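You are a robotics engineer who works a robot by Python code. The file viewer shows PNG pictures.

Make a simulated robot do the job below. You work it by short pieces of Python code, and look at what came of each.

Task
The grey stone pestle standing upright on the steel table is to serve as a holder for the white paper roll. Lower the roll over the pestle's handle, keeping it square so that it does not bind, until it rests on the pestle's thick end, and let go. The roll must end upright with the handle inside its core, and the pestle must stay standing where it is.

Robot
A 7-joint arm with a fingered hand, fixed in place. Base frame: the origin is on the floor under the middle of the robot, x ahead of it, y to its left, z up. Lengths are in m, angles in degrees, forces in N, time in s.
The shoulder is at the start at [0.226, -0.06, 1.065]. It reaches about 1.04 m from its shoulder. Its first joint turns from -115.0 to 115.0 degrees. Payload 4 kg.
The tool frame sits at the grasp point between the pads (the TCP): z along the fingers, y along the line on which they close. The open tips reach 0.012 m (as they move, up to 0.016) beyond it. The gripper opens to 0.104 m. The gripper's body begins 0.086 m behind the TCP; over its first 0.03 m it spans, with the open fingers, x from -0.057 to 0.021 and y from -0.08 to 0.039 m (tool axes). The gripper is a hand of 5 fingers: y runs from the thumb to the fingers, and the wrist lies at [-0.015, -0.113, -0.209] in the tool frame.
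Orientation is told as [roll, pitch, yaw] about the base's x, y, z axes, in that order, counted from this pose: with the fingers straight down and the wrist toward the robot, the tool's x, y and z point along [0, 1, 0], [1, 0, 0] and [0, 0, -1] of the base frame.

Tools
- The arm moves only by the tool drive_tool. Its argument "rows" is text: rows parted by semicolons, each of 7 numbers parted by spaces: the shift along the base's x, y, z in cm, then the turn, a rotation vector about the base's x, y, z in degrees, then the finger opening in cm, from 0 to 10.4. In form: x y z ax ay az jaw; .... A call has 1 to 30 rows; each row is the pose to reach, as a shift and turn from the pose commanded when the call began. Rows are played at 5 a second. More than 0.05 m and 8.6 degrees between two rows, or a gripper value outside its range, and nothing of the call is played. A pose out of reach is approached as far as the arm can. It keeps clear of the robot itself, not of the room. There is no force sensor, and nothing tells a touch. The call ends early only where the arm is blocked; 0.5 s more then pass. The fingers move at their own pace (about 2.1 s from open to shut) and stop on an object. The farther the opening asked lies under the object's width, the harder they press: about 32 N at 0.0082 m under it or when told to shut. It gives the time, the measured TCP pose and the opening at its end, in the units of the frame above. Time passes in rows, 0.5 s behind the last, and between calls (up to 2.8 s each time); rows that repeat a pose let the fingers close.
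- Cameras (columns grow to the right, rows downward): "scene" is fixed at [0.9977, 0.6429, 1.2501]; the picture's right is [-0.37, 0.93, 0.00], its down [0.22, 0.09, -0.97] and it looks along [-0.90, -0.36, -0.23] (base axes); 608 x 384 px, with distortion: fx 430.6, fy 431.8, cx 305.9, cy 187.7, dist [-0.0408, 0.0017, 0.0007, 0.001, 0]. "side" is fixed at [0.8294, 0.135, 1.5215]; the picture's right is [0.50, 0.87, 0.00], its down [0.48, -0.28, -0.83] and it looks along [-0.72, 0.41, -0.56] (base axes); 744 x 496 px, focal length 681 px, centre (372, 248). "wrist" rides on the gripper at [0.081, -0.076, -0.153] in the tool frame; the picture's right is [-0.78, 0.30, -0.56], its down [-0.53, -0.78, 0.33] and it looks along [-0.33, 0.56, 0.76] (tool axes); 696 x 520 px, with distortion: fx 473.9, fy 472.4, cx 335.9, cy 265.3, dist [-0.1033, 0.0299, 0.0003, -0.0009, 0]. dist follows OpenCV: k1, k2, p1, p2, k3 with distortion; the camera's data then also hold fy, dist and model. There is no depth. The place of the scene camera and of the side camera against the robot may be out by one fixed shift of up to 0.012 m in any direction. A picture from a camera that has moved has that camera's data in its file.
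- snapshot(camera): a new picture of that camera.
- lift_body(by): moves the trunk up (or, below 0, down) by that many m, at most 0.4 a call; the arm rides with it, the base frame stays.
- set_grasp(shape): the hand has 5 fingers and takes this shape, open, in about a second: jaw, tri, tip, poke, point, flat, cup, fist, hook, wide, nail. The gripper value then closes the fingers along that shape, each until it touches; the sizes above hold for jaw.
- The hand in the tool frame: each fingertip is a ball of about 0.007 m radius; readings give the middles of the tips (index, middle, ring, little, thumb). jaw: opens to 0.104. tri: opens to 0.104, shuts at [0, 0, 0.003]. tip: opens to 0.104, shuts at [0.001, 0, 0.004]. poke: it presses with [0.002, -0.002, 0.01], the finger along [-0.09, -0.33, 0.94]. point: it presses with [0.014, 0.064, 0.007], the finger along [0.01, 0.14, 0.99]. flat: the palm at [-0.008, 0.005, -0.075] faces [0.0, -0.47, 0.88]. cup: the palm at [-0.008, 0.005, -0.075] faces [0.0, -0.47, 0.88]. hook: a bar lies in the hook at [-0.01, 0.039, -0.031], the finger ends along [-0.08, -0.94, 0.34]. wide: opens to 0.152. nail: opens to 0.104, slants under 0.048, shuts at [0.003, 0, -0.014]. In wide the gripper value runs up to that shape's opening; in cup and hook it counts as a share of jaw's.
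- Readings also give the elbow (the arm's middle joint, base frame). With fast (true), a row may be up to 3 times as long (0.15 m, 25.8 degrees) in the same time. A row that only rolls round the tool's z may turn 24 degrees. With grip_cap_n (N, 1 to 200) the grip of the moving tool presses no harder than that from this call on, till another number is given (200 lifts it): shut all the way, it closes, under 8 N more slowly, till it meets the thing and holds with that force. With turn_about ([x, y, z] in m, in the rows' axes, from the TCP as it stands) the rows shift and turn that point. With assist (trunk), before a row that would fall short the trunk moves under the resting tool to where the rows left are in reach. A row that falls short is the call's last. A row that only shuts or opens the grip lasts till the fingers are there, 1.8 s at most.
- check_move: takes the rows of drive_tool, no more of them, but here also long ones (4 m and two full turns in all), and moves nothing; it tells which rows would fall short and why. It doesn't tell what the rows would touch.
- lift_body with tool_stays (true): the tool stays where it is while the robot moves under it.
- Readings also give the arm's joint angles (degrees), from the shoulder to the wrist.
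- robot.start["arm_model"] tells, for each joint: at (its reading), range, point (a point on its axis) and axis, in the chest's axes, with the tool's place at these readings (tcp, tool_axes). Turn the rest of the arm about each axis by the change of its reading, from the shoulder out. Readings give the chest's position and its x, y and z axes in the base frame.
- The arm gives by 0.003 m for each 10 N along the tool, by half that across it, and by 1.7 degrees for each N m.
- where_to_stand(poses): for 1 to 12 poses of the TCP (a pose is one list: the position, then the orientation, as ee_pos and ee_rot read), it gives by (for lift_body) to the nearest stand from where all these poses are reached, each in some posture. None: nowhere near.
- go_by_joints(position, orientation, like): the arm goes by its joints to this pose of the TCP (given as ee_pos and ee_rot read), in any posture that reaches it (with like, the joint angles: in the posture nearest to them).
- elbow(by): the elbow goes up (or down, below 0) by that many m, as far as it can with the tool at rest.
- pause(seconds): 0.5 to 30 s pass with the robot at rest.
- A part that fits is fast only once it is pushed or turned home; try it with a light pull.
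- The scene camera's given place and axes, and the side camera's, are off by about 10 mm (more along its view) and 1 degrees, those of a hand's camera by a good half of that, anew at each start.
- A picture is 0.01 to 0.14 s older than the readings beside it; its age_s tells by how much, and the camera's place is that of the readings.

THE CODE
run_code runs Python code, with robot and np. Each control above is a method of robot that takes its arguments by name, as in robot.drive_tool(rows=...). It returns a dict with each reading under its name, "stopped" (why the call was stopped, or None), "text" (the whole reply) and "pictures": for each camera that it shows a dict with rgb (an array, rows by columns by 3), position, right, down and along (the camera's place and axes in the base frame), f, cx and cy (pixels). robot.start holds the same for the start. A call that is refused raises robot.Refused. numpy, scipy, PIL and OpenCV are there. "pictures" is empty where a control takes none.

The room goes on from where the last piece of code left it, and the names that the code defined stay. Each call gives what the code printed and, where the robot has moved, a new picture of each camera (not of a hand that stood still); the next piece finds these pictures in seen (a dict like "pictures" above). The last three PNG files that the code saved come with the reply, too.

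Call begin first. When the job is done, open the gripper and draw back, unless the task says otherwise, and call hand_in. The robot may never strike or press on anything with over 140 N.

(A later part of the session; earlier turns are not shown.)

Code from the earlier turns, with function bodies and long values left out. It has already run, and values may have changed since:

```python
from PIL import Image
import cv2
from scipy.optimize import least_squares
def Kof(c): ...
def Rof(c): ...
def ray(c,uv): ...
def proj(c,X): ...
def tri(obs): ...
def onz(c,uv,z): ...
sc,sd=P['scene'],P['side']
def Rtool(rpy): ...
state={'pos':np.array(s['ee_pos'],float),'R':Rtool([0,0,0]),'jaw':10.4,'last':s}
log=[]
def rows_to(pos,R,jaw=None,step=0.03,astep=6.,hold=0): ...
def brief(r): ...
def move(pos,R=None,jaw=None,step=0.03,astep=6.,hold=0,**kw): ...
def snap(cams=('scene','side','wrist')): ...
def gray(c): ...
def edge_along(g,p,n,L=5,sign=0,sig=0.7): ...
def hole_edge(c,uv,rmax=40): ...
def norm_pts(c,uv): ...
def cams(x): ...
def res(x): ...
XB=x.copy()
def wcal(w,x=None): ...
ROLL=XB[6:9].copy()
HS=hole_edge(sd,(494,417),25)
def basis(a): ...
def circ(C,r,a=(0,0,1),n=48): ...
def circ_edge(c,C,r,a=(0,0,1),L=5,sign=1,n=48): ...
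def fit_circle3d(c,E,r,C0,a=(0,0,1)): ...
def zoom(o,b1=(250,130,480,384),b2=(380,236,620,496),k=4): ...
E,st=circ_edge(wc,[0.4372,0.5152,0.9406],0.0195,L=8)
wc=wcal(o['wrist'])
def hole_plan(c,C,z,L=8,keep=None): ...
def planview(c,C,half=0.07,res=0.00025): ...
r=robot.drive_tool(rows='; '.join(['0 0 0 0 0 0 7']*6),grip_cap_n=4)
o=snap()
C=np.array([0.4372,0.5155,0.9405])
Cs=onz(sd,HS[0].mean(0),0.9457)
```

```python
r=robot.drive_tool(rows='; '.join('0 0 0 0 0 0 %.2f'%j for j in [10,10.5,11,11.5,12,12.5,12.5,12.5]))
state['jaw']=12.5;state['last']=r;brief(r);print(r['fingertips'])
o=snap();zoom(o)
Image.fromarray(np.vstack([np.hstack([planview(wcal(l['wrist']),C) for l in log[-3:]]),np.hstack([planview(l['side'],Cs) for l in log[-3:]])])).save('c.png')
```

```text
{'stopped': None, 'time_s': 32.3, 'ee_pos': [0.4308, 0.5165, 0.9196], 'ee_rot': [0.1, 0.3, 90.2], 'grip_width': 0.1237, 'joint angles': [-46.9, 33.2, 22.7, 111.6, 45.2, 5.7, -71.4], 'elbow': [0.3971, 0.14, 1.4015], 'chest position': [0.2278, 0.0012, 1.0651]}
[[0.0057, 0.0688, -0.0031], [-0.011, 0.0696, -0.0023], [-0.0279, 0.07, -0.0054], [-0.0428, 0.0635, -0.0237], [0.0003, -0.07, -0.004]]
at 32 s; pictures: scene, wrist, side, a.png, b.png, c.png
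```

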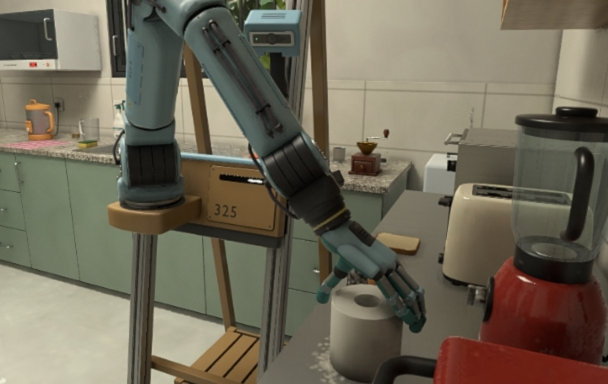

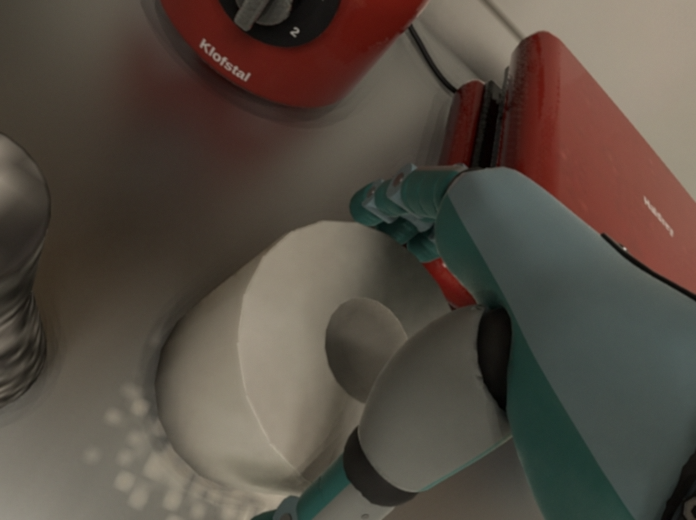

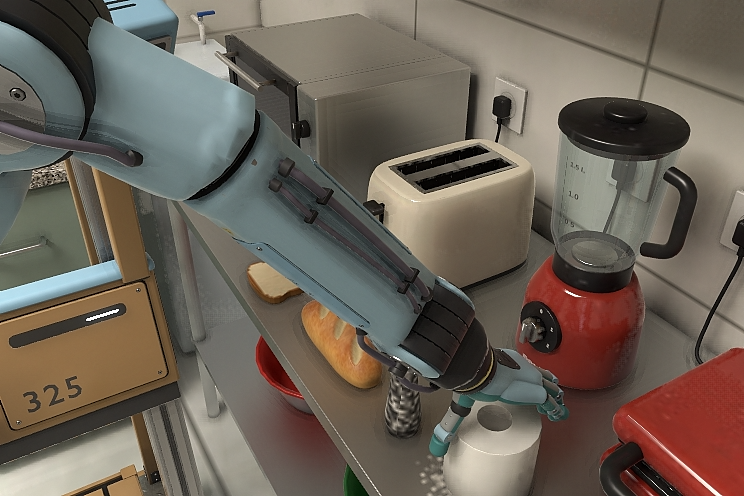

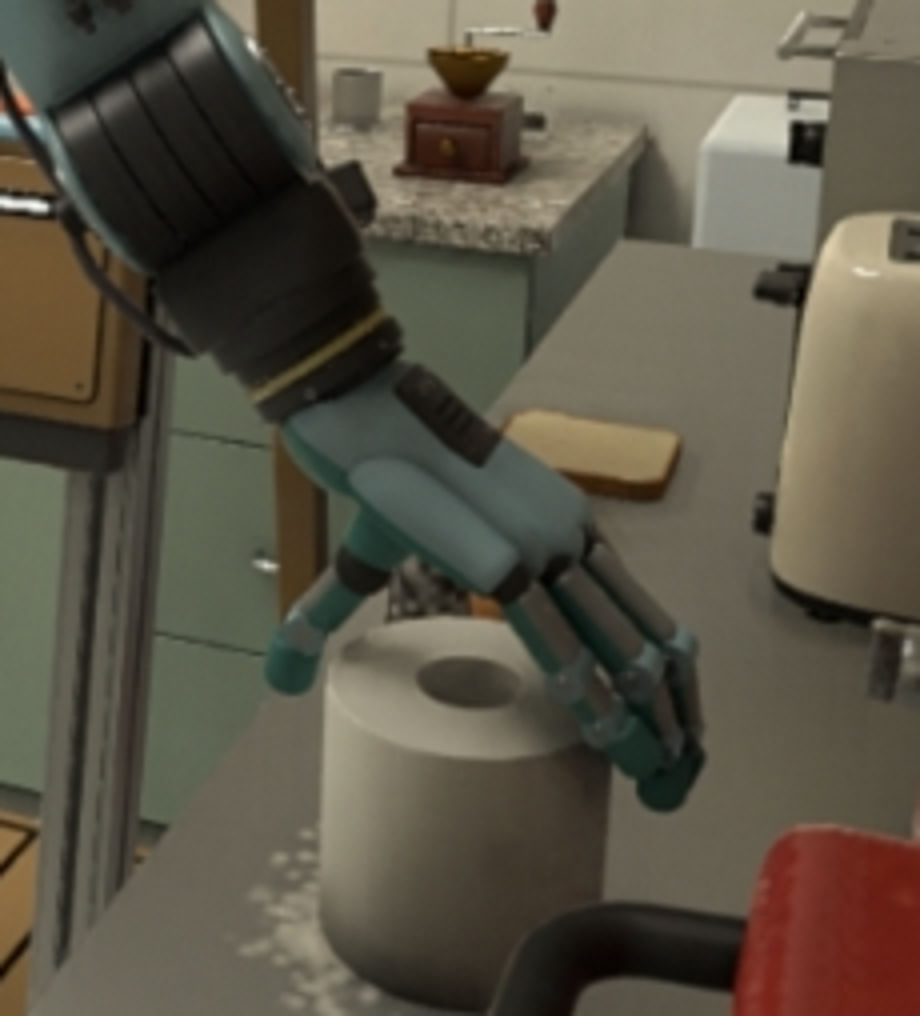

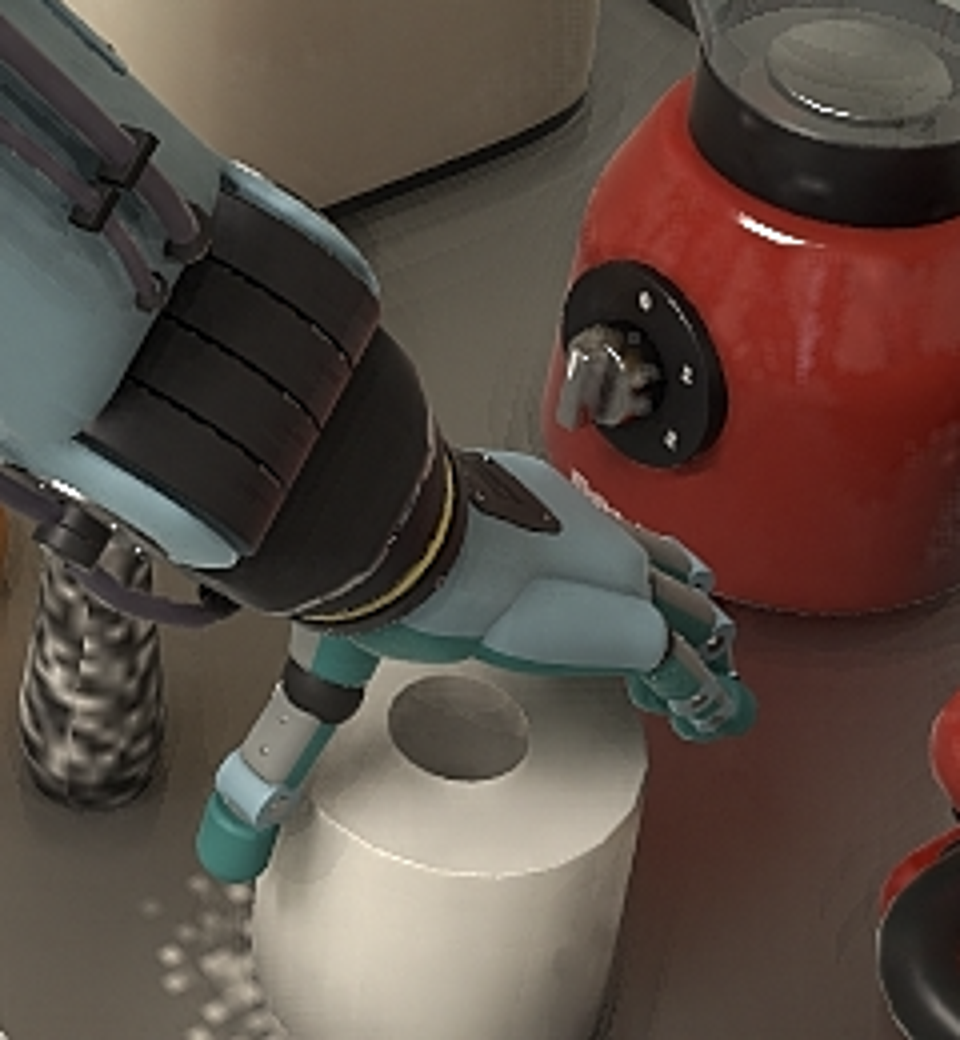

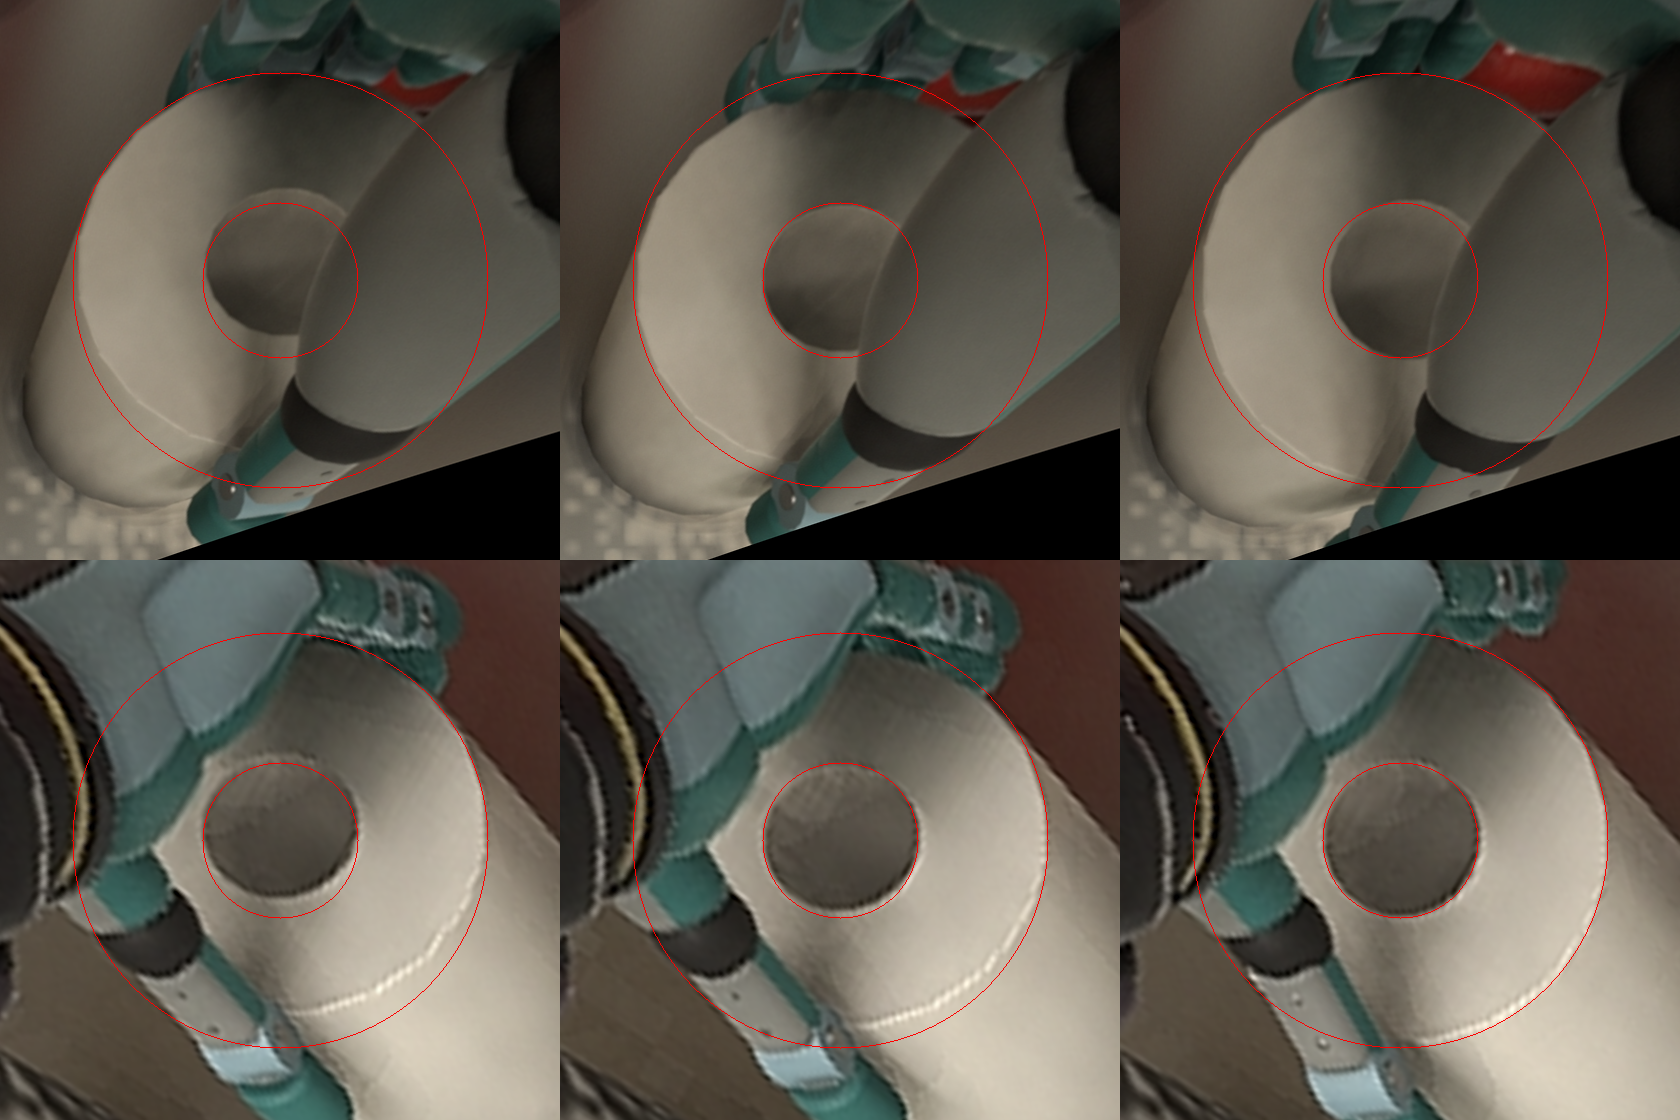

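```python
def fit_core(c,C,z,arc=None,L=6):
    E,st=circ_edge(c,C,0.019,L=L);p=np.array([onz(c,u,z) for u in E])[:,:2]
    if arc is not None:
        t=np.linspace(0,360,48,endpoint=False);p=p[(t>=arc[0])&(t<=arc[1])]
    f=lambda q:(np.hypot((p[:,0]-q[0])/q[2],(p[:,1]-q[1])/q[3])-1)*19
    s_=least_squares(f,[C[0],C[1],.0195,.019],loss='soft_l1',f_scale=.15,x_scale=1e-3);return s_.x
print('open',fit_core(o['side'],Cs,Cs[2]))
n0=len(log)
for j in [11.6,11.2,10.8,10.4,10.0]:
    r=robot.drive_tool(rows='; '.join(['0 0 0 0 0 0 %.2f'%j]*4),grip_cap_n=4)
    state['jaw']=j;state['last']=r
    o=snap();print(j,r['grip_width'],r['ee_pos'],np.array(r['fingertips'])[:,1],fit_core(o['side'],Cs,Cs[2]))
Image.fromarray(np.vstack([np.hstack([planview(wcal(l['wrist']),C,res=0.0004) for l in log[n0:]]),np.hstack([planview(l['side'],Cs,res=0.0004) for l in log[n0:]])])).save('c.png')
zoom(o)
```

```text
open [0.4441 0.5118 0.0195 0.0186]
11.6 0.1172 [0.4308, 0.5165, 0.9196] [ 0.0649  0.0649  0.0662  0.0635 -0.0649] [0.4441 0.5118 0.0195 0.0186]
11.2 0.1126 [0.4308, 0.5163, 0.9198] [ 0.061   0.0626  0.0583  0.0576 -0.0599] [0.4441 0.5125 0.0195 0.0182]
10.8 0.1137 [0.4307, 0.5166, 0.9198] [ 0.0597  0.0626  0.0583  0.0558 -0.0591] [0.4439 0.5127 0.0194 0.0179]
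10.4 0.111 [0.4307, 0.5166, 0.9201] [ 0.0621  0.0626  0.0583  0.0558 -0.0604] [0.444  0.5134 0.0194 0.0179]
10.0 0.113 [0.4308, 0.5167, 0.9199] [ 0.0595  0.0619  0.0569  0.0563 -0.0602] [0.4443 0.5119 0.0195 0.018 ]
at 39 s; pictures: scene, wrist, side, c.png, a.png, b.png
```

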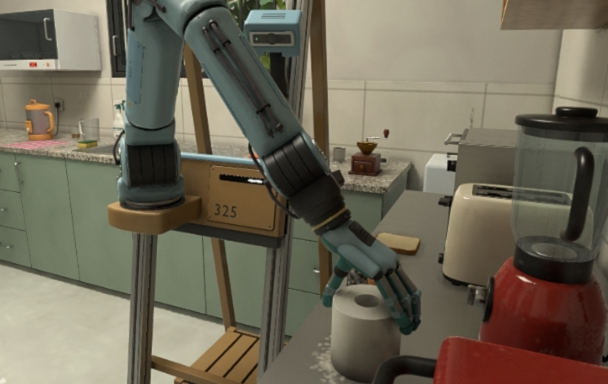

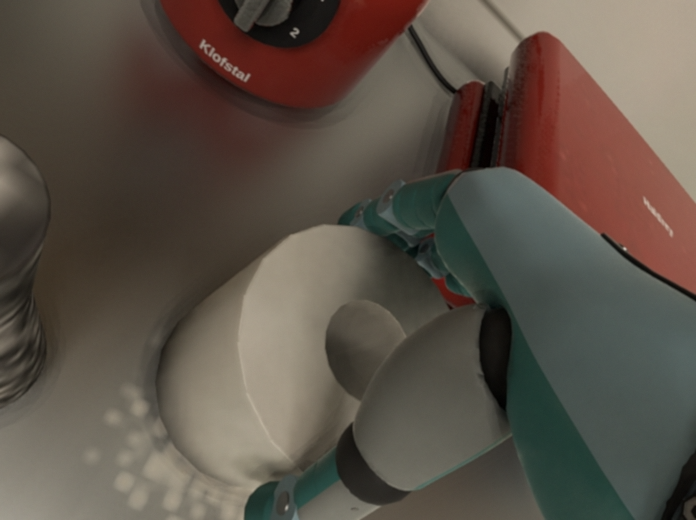

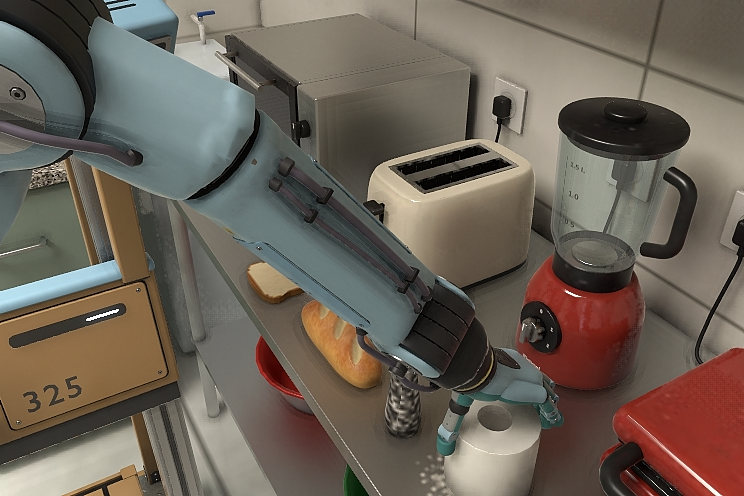

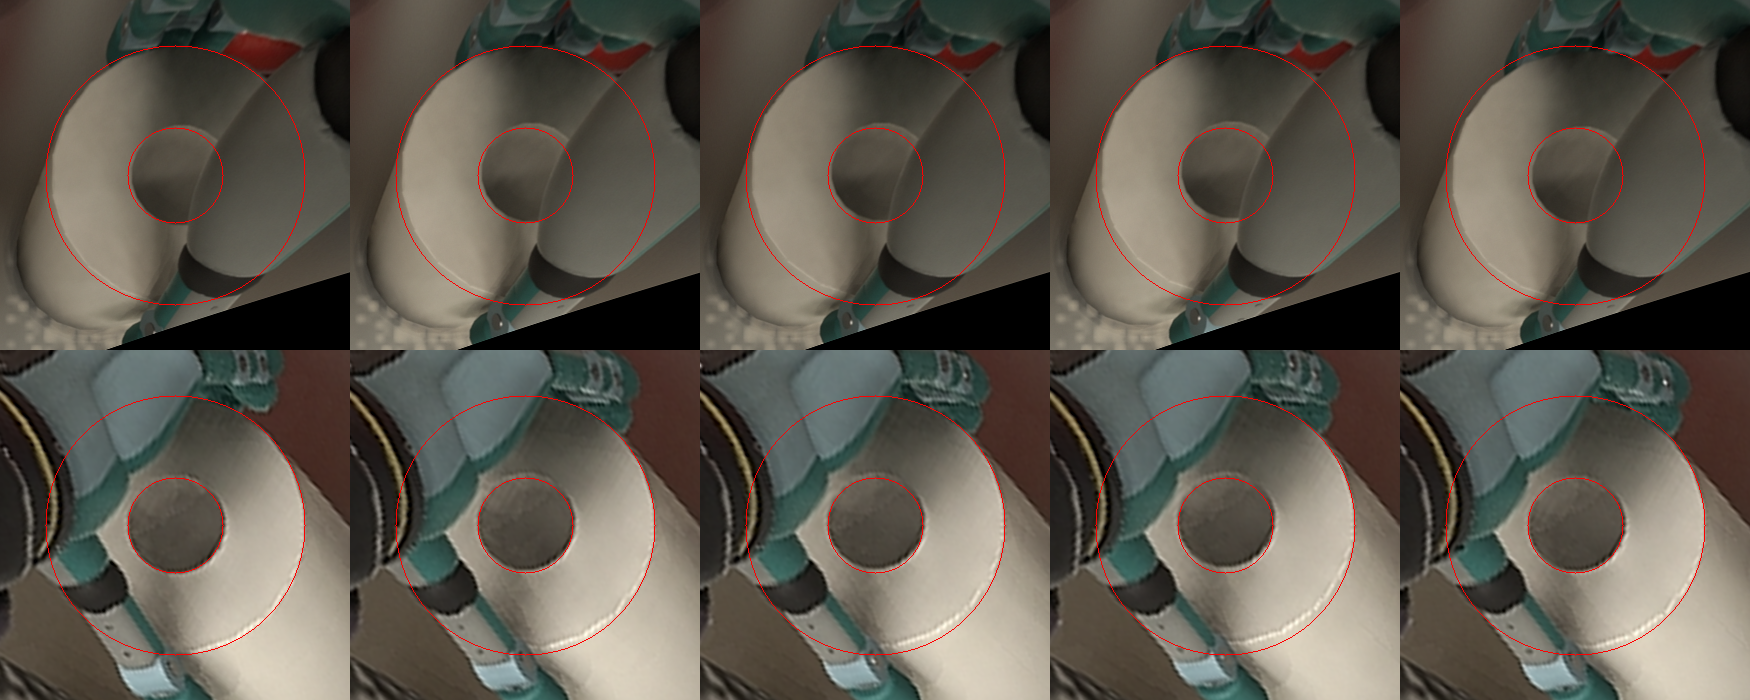

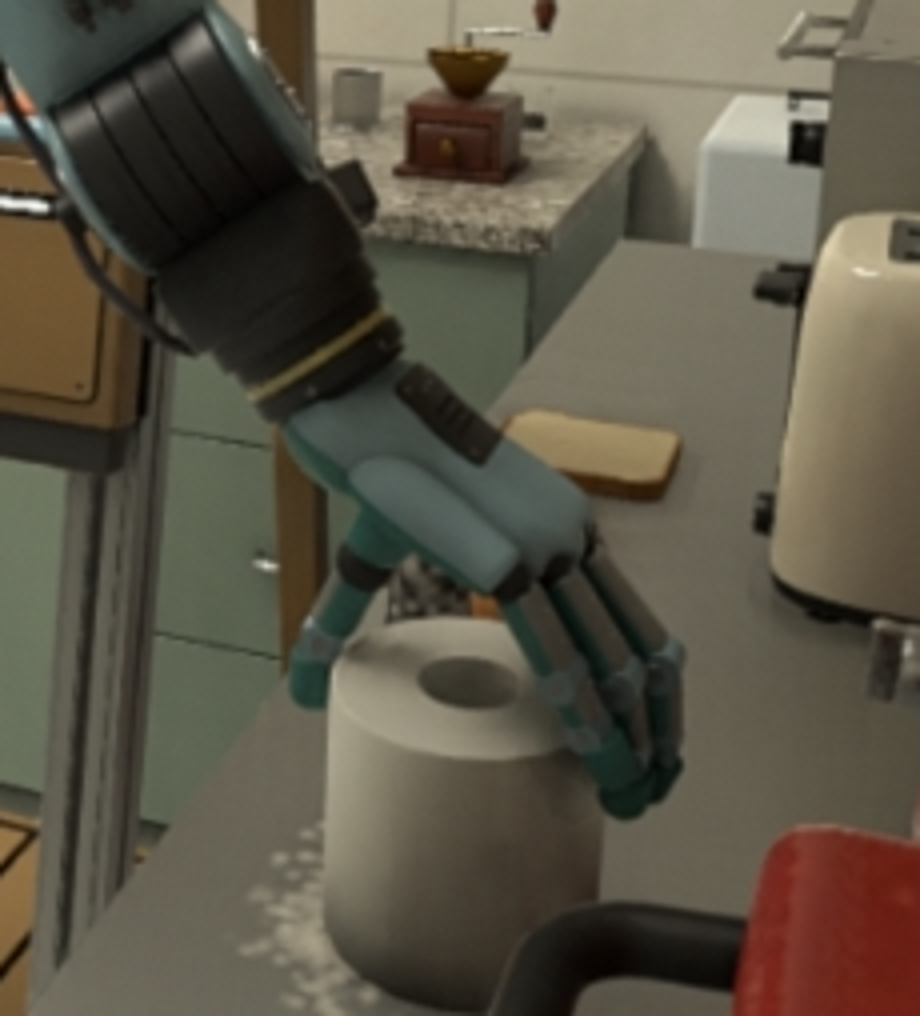

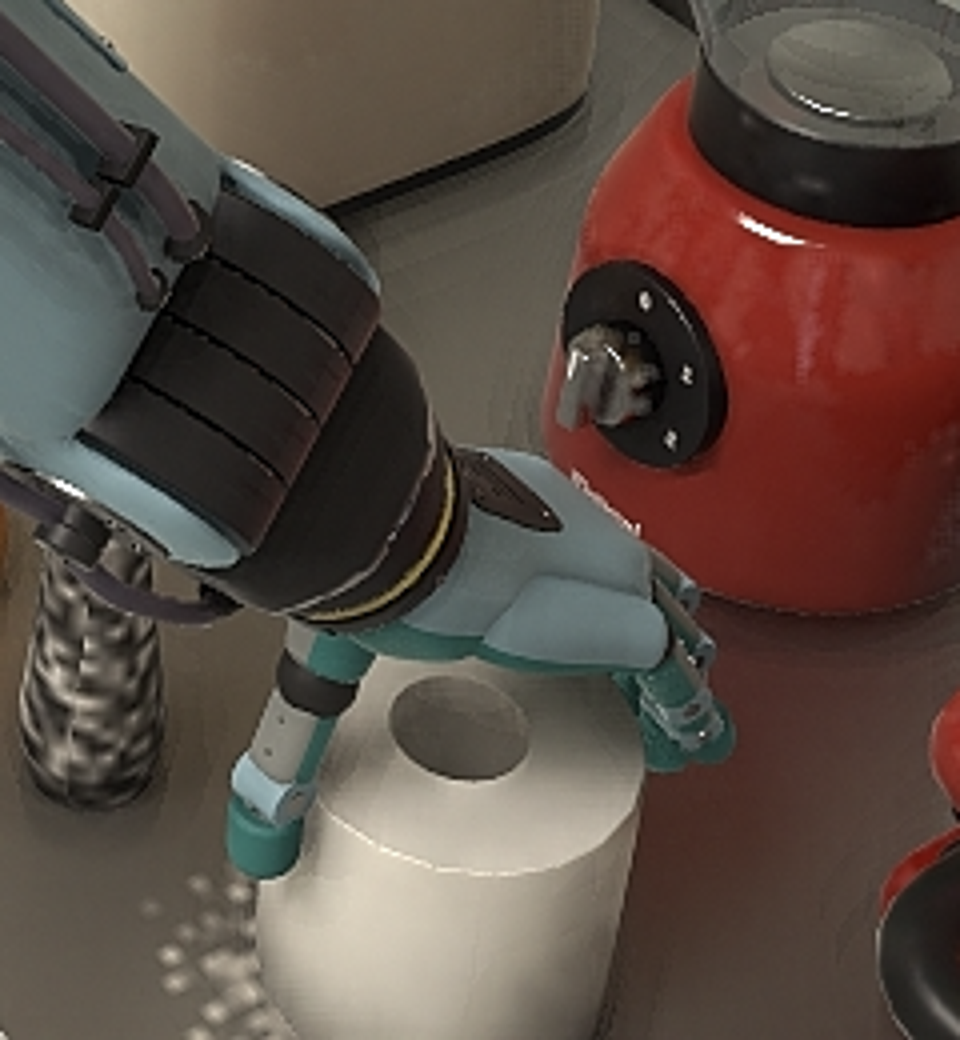

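```python
oG=o
r=move([0.4335,0.5178,0.932],step=0.003,hold=3,jaw=9.5);print(r['fingertips'])
o=snap();zoom(o)
Image.fromarray(np.hstack([oG['wrist']['rgb'],o['wrist']['rgb']])).save('c.png')
```

```text
{'stopped': None, 'time_s': 40.8, 'ee_pos': [0.4315, 0.5184, 0.9309], 'ee_rot': [0.1, 0.3, 90.2], 'grip_width': 0.098, 'joint angles': [-48.6, 31.8, 20.5, 111.2, 44.8, 7.5, -69.9], 'elbow': [0.3838, 0.1413, 1.406], 'chest position': [0.2278, 0.0012, 1.0651]}
[[0.0065, 0.058, 0.0026], [-0.0107, 0.0561, 0.0042], [-0.0262, 0.0538, 0.0002], [-0.0421, 0.0522, -0.016], [-0.0003, -0.0574, 0.0017]]
at 41 s; pictures: scene, wrist, side, a.png, b.png, c.png
```

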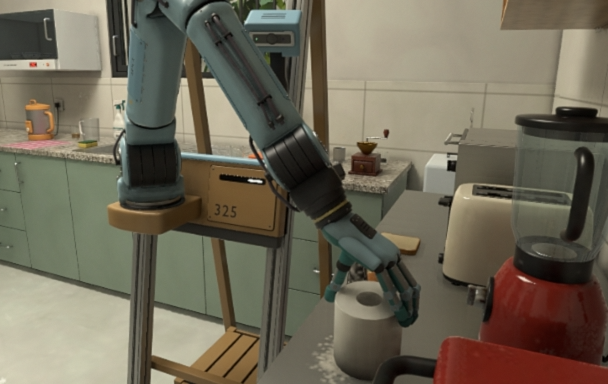

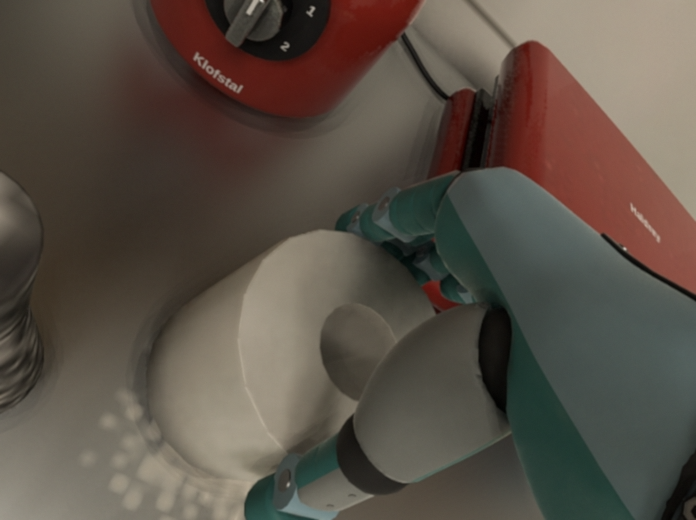

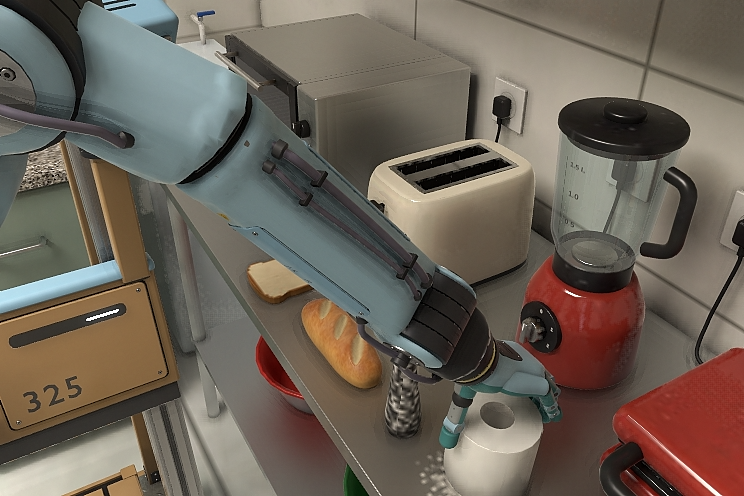

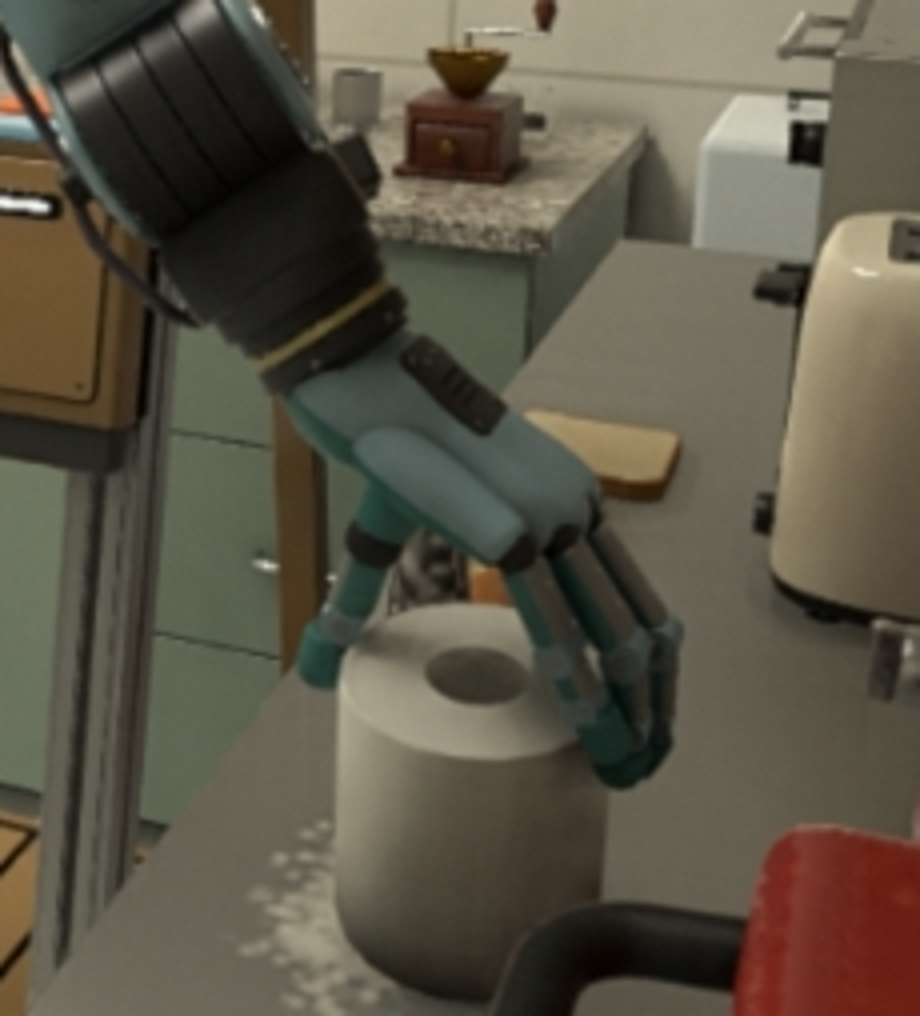

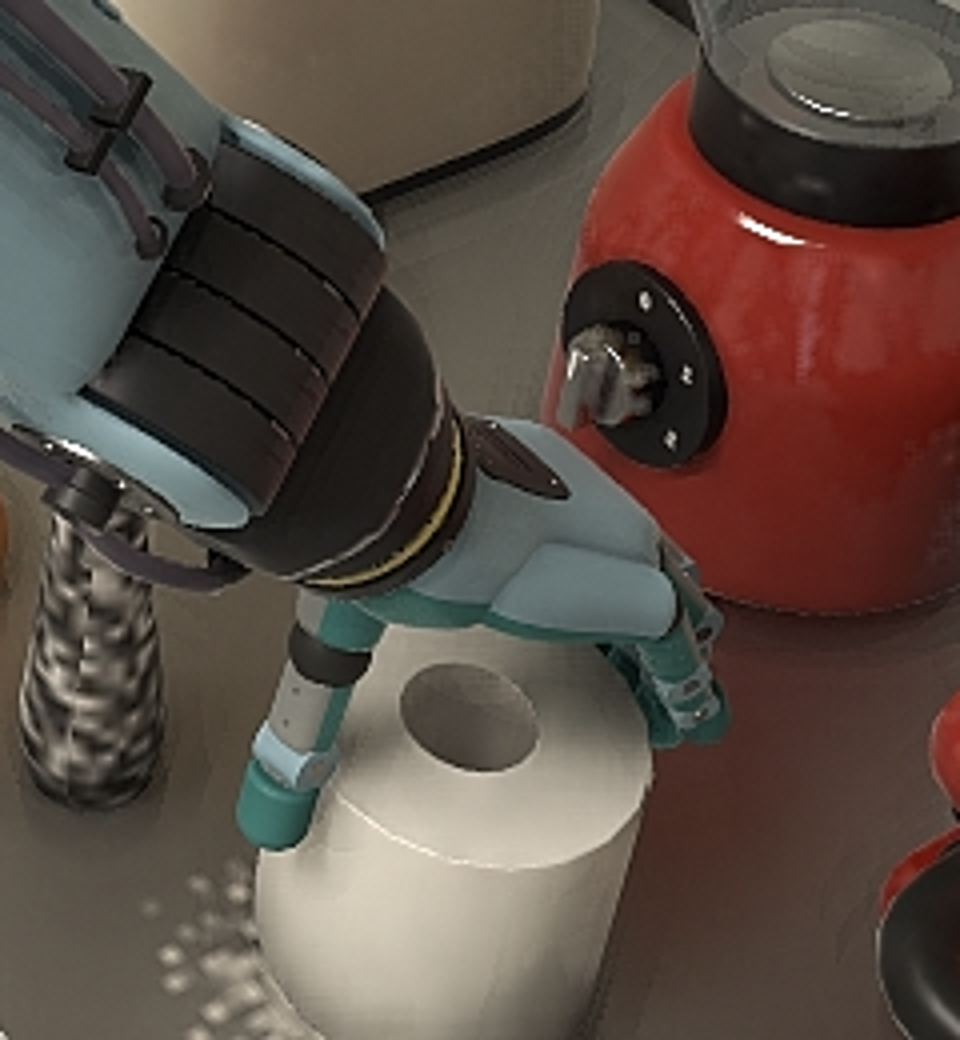

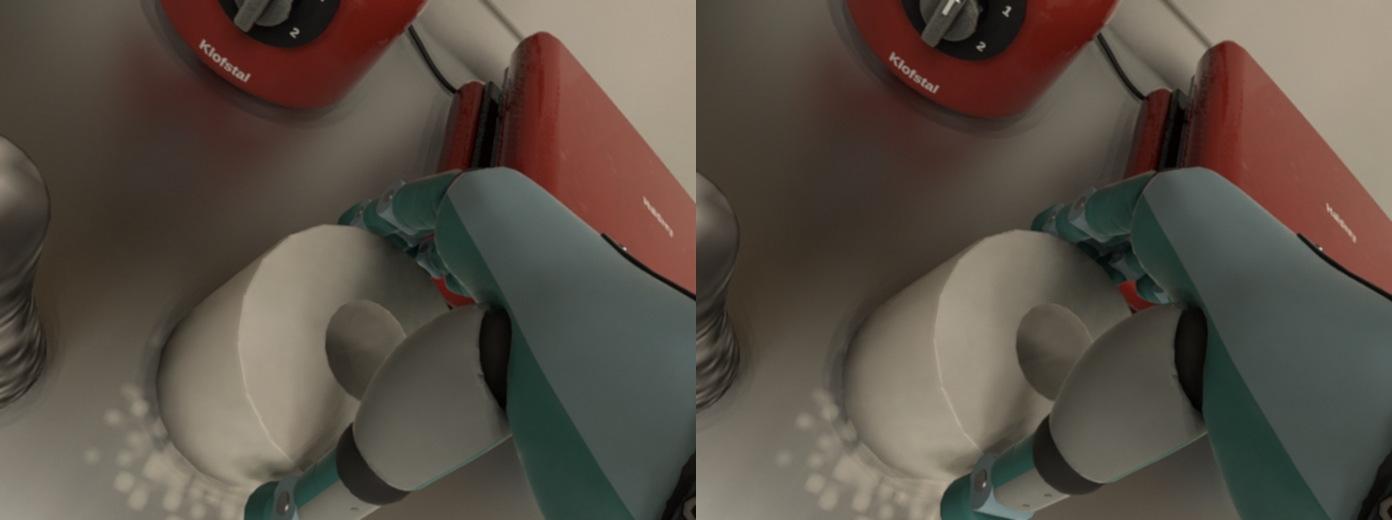

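```python
o1=o
r=move([0.4335,0.5178,0.940],step=0.003,hold=3);print(r['fingertips'])
o2=snap()
r=robot.pause(seconds=3);state['last']=r;brief(r);print(r['fingertips'])
o=snap();zoom(o)
def edges_overlay(ims,box=(120,200,460,510),k=3):
    gs=[cv2.resize(cv2.cvtColor(i[box[1]:box[3],box[0]:box[2]],cv2.COLOR_RGB2GRAY),None,fx=k,fy=k,interpolation=cv2.INTER_CUBIC) for i in ims]
    return np.dstack(gs)
Image.fromarray(edges_overlay([o1['wrist']['rgb'],o2['wrist']['rgb'],o['wrist']['rgb']])).save('c.png')
```

```text
{'stopped': None, 'time_s': 42.6, 'ee_pos': [0.4301, 0.5177, 0.9404], 'ee_rot': [0.1, 0.3, 90.2], 'grip_width': 0.0953, 'joint angles': [-49.7, 30.7, 19.1, 111.0, 44.4, 8.8, -68.8], 'elbow': [0.3778, 0.1384, 1.4103], 'chest position': [0.2278, 0.0012, 1.0651]}
[[0.0059, 0.0555, 0.0042], [-0.0107, 0.0561, 0.0042], [-0.0274, 0.0543, 0.0001], [-0.0428, 0.049, -0.0152], [0.0, -0.0568, 0.0017]]
{'stopped': None, 'time_s': 45.6, 'ee_pos': [0.4313, 0.518, 0.9401], 'ee_rot': [0.1, 0.2, 90.2], 'grip_width': 0.0966, 'joint angles': [-49.8, 30.6, 19.0, 111.0, 44.4, 8.9, -68.8], 'elbow': [0.3762, 0.1366, 1.4068], 'chest position': [0.2278, 0.0012, 1.0651]}
[[0.0059, 0.0555, 0.0042], [-0.0107, 0.0561, 0.0042], [-0.0278, 0.0528, 0.0013], [-0.0428, 0.049, -0.0152], [0.0004, -0.0564, 0.0024]]
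at 46 s; pictures: scene, wrist, side, a.png, b.png, c.png
```

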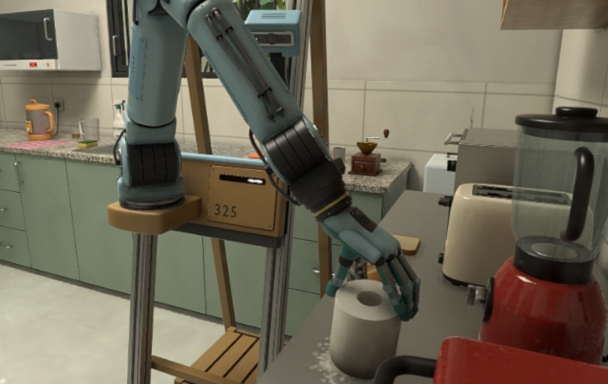

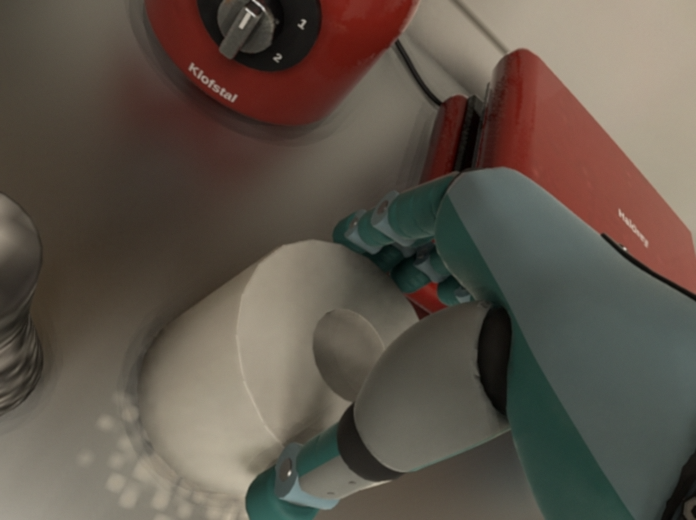

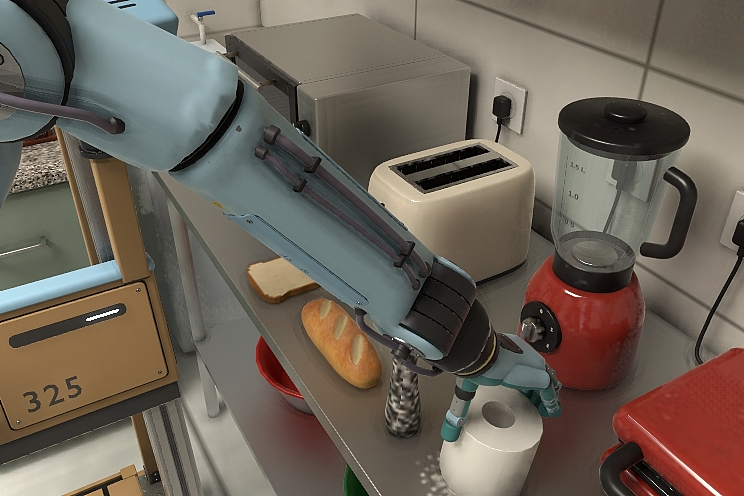

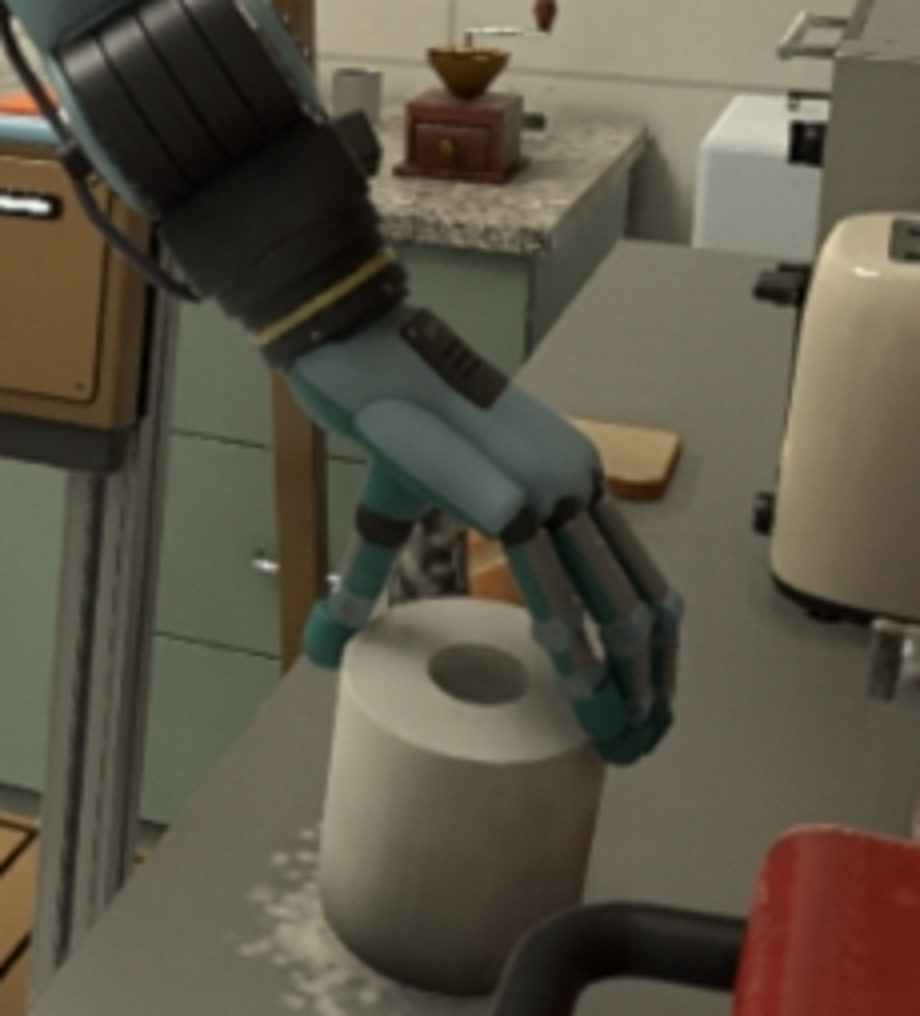

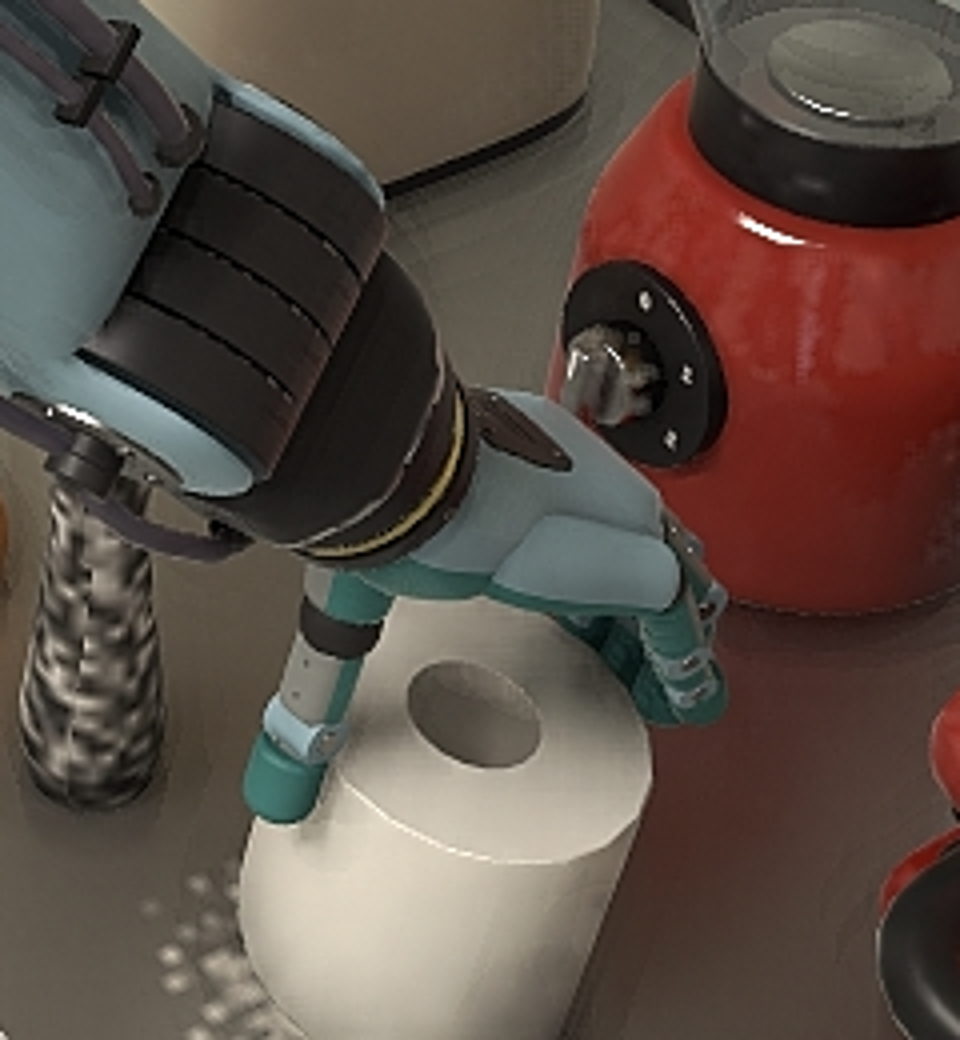

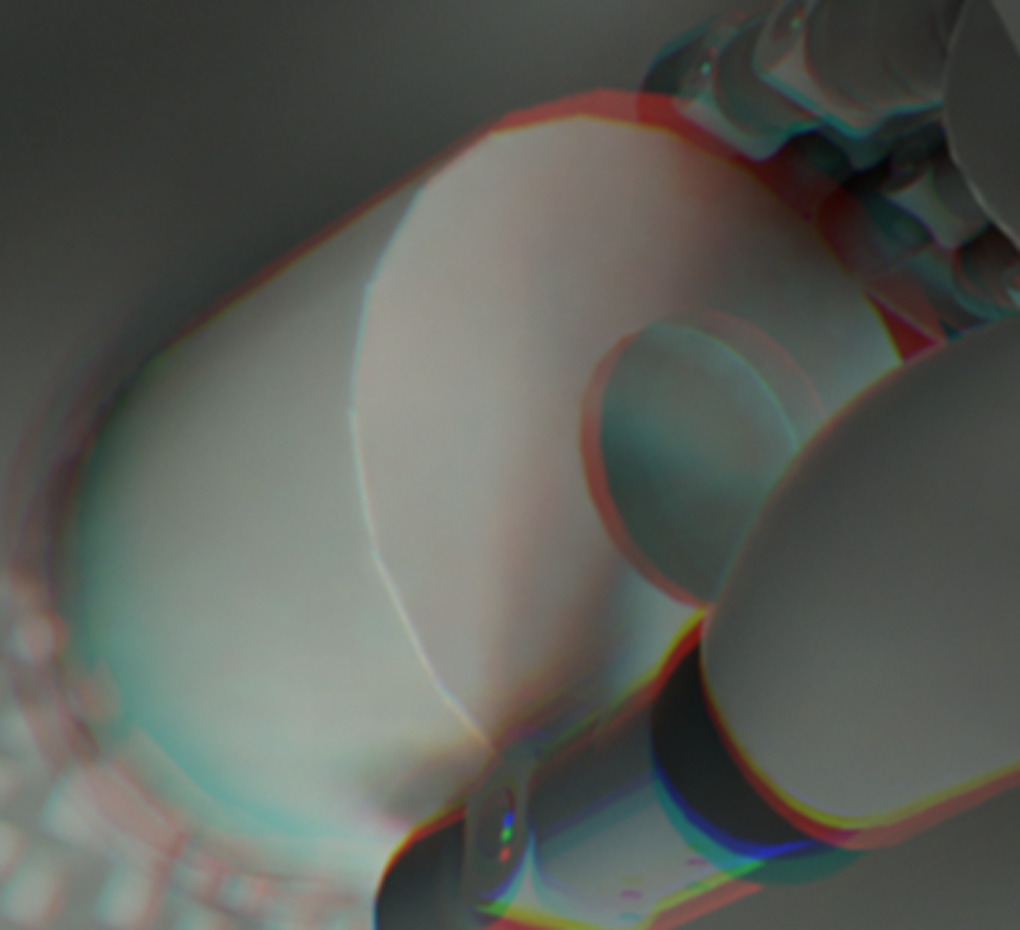

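```python
r=move([0.4335,0.5178,0.932],step=0.002,hold=1)
r=robot.drive_tool(rows='; '.join('0 0 0 0 0 0 %.2f'%j for j in [10,10.4,10.8,11.2,11.6,12,12.6,13.2,13.2]))
state['jaw']=13.2;state['last']=r;brief(r)
o=snap();zoom(o)
print(fit_core(o['side'],Cs,Cs[2]))
wc=wcal(o['wrist']);E,st=circ_edge(wc,C,0.0195,L=10);print(fit_circle3d(wc,E,XB[9],C))
```

```text
{'stopped': None, 'time_s': 47.2, 'ee_pos': [0.4323, 0.5171, 0.9311], 'ee_rot': [0.1, 0.2, 90.2], 'grip_width': 0.0953, 'joint angles': [-48.1, 31.6, 21.0, 111.4, 44.6, 7.4, -69.8], 'elbow': [0.3838, 0.1374, 1.4029], 'chest position': [0.2277, 0.0011, 1.0651]}
{'stopped': None, 'time_s': 51.6, 'ee_pos': [0.4321, 0.517, 0.9314], 'ee_rot': [0.1, 0.3, 90.2], 'grip_width': 0.1314, 'joint angles': [-48.4, 31.6, 20.7, 111.3, 44.5, 7.5, -69.7], 'elbow': [0.3864, 0.1376, 1.4067], 'chest position': [0.2278, 0.0011, 1.0651]}
[0.4473 0.5105 0.0195 0.0191]
(array([0.442 , 0.5153, 0.9383]), np.float64(2.144506534079693))
at 52 s; pictures: scene, wrist, side, a.png, b.png
```

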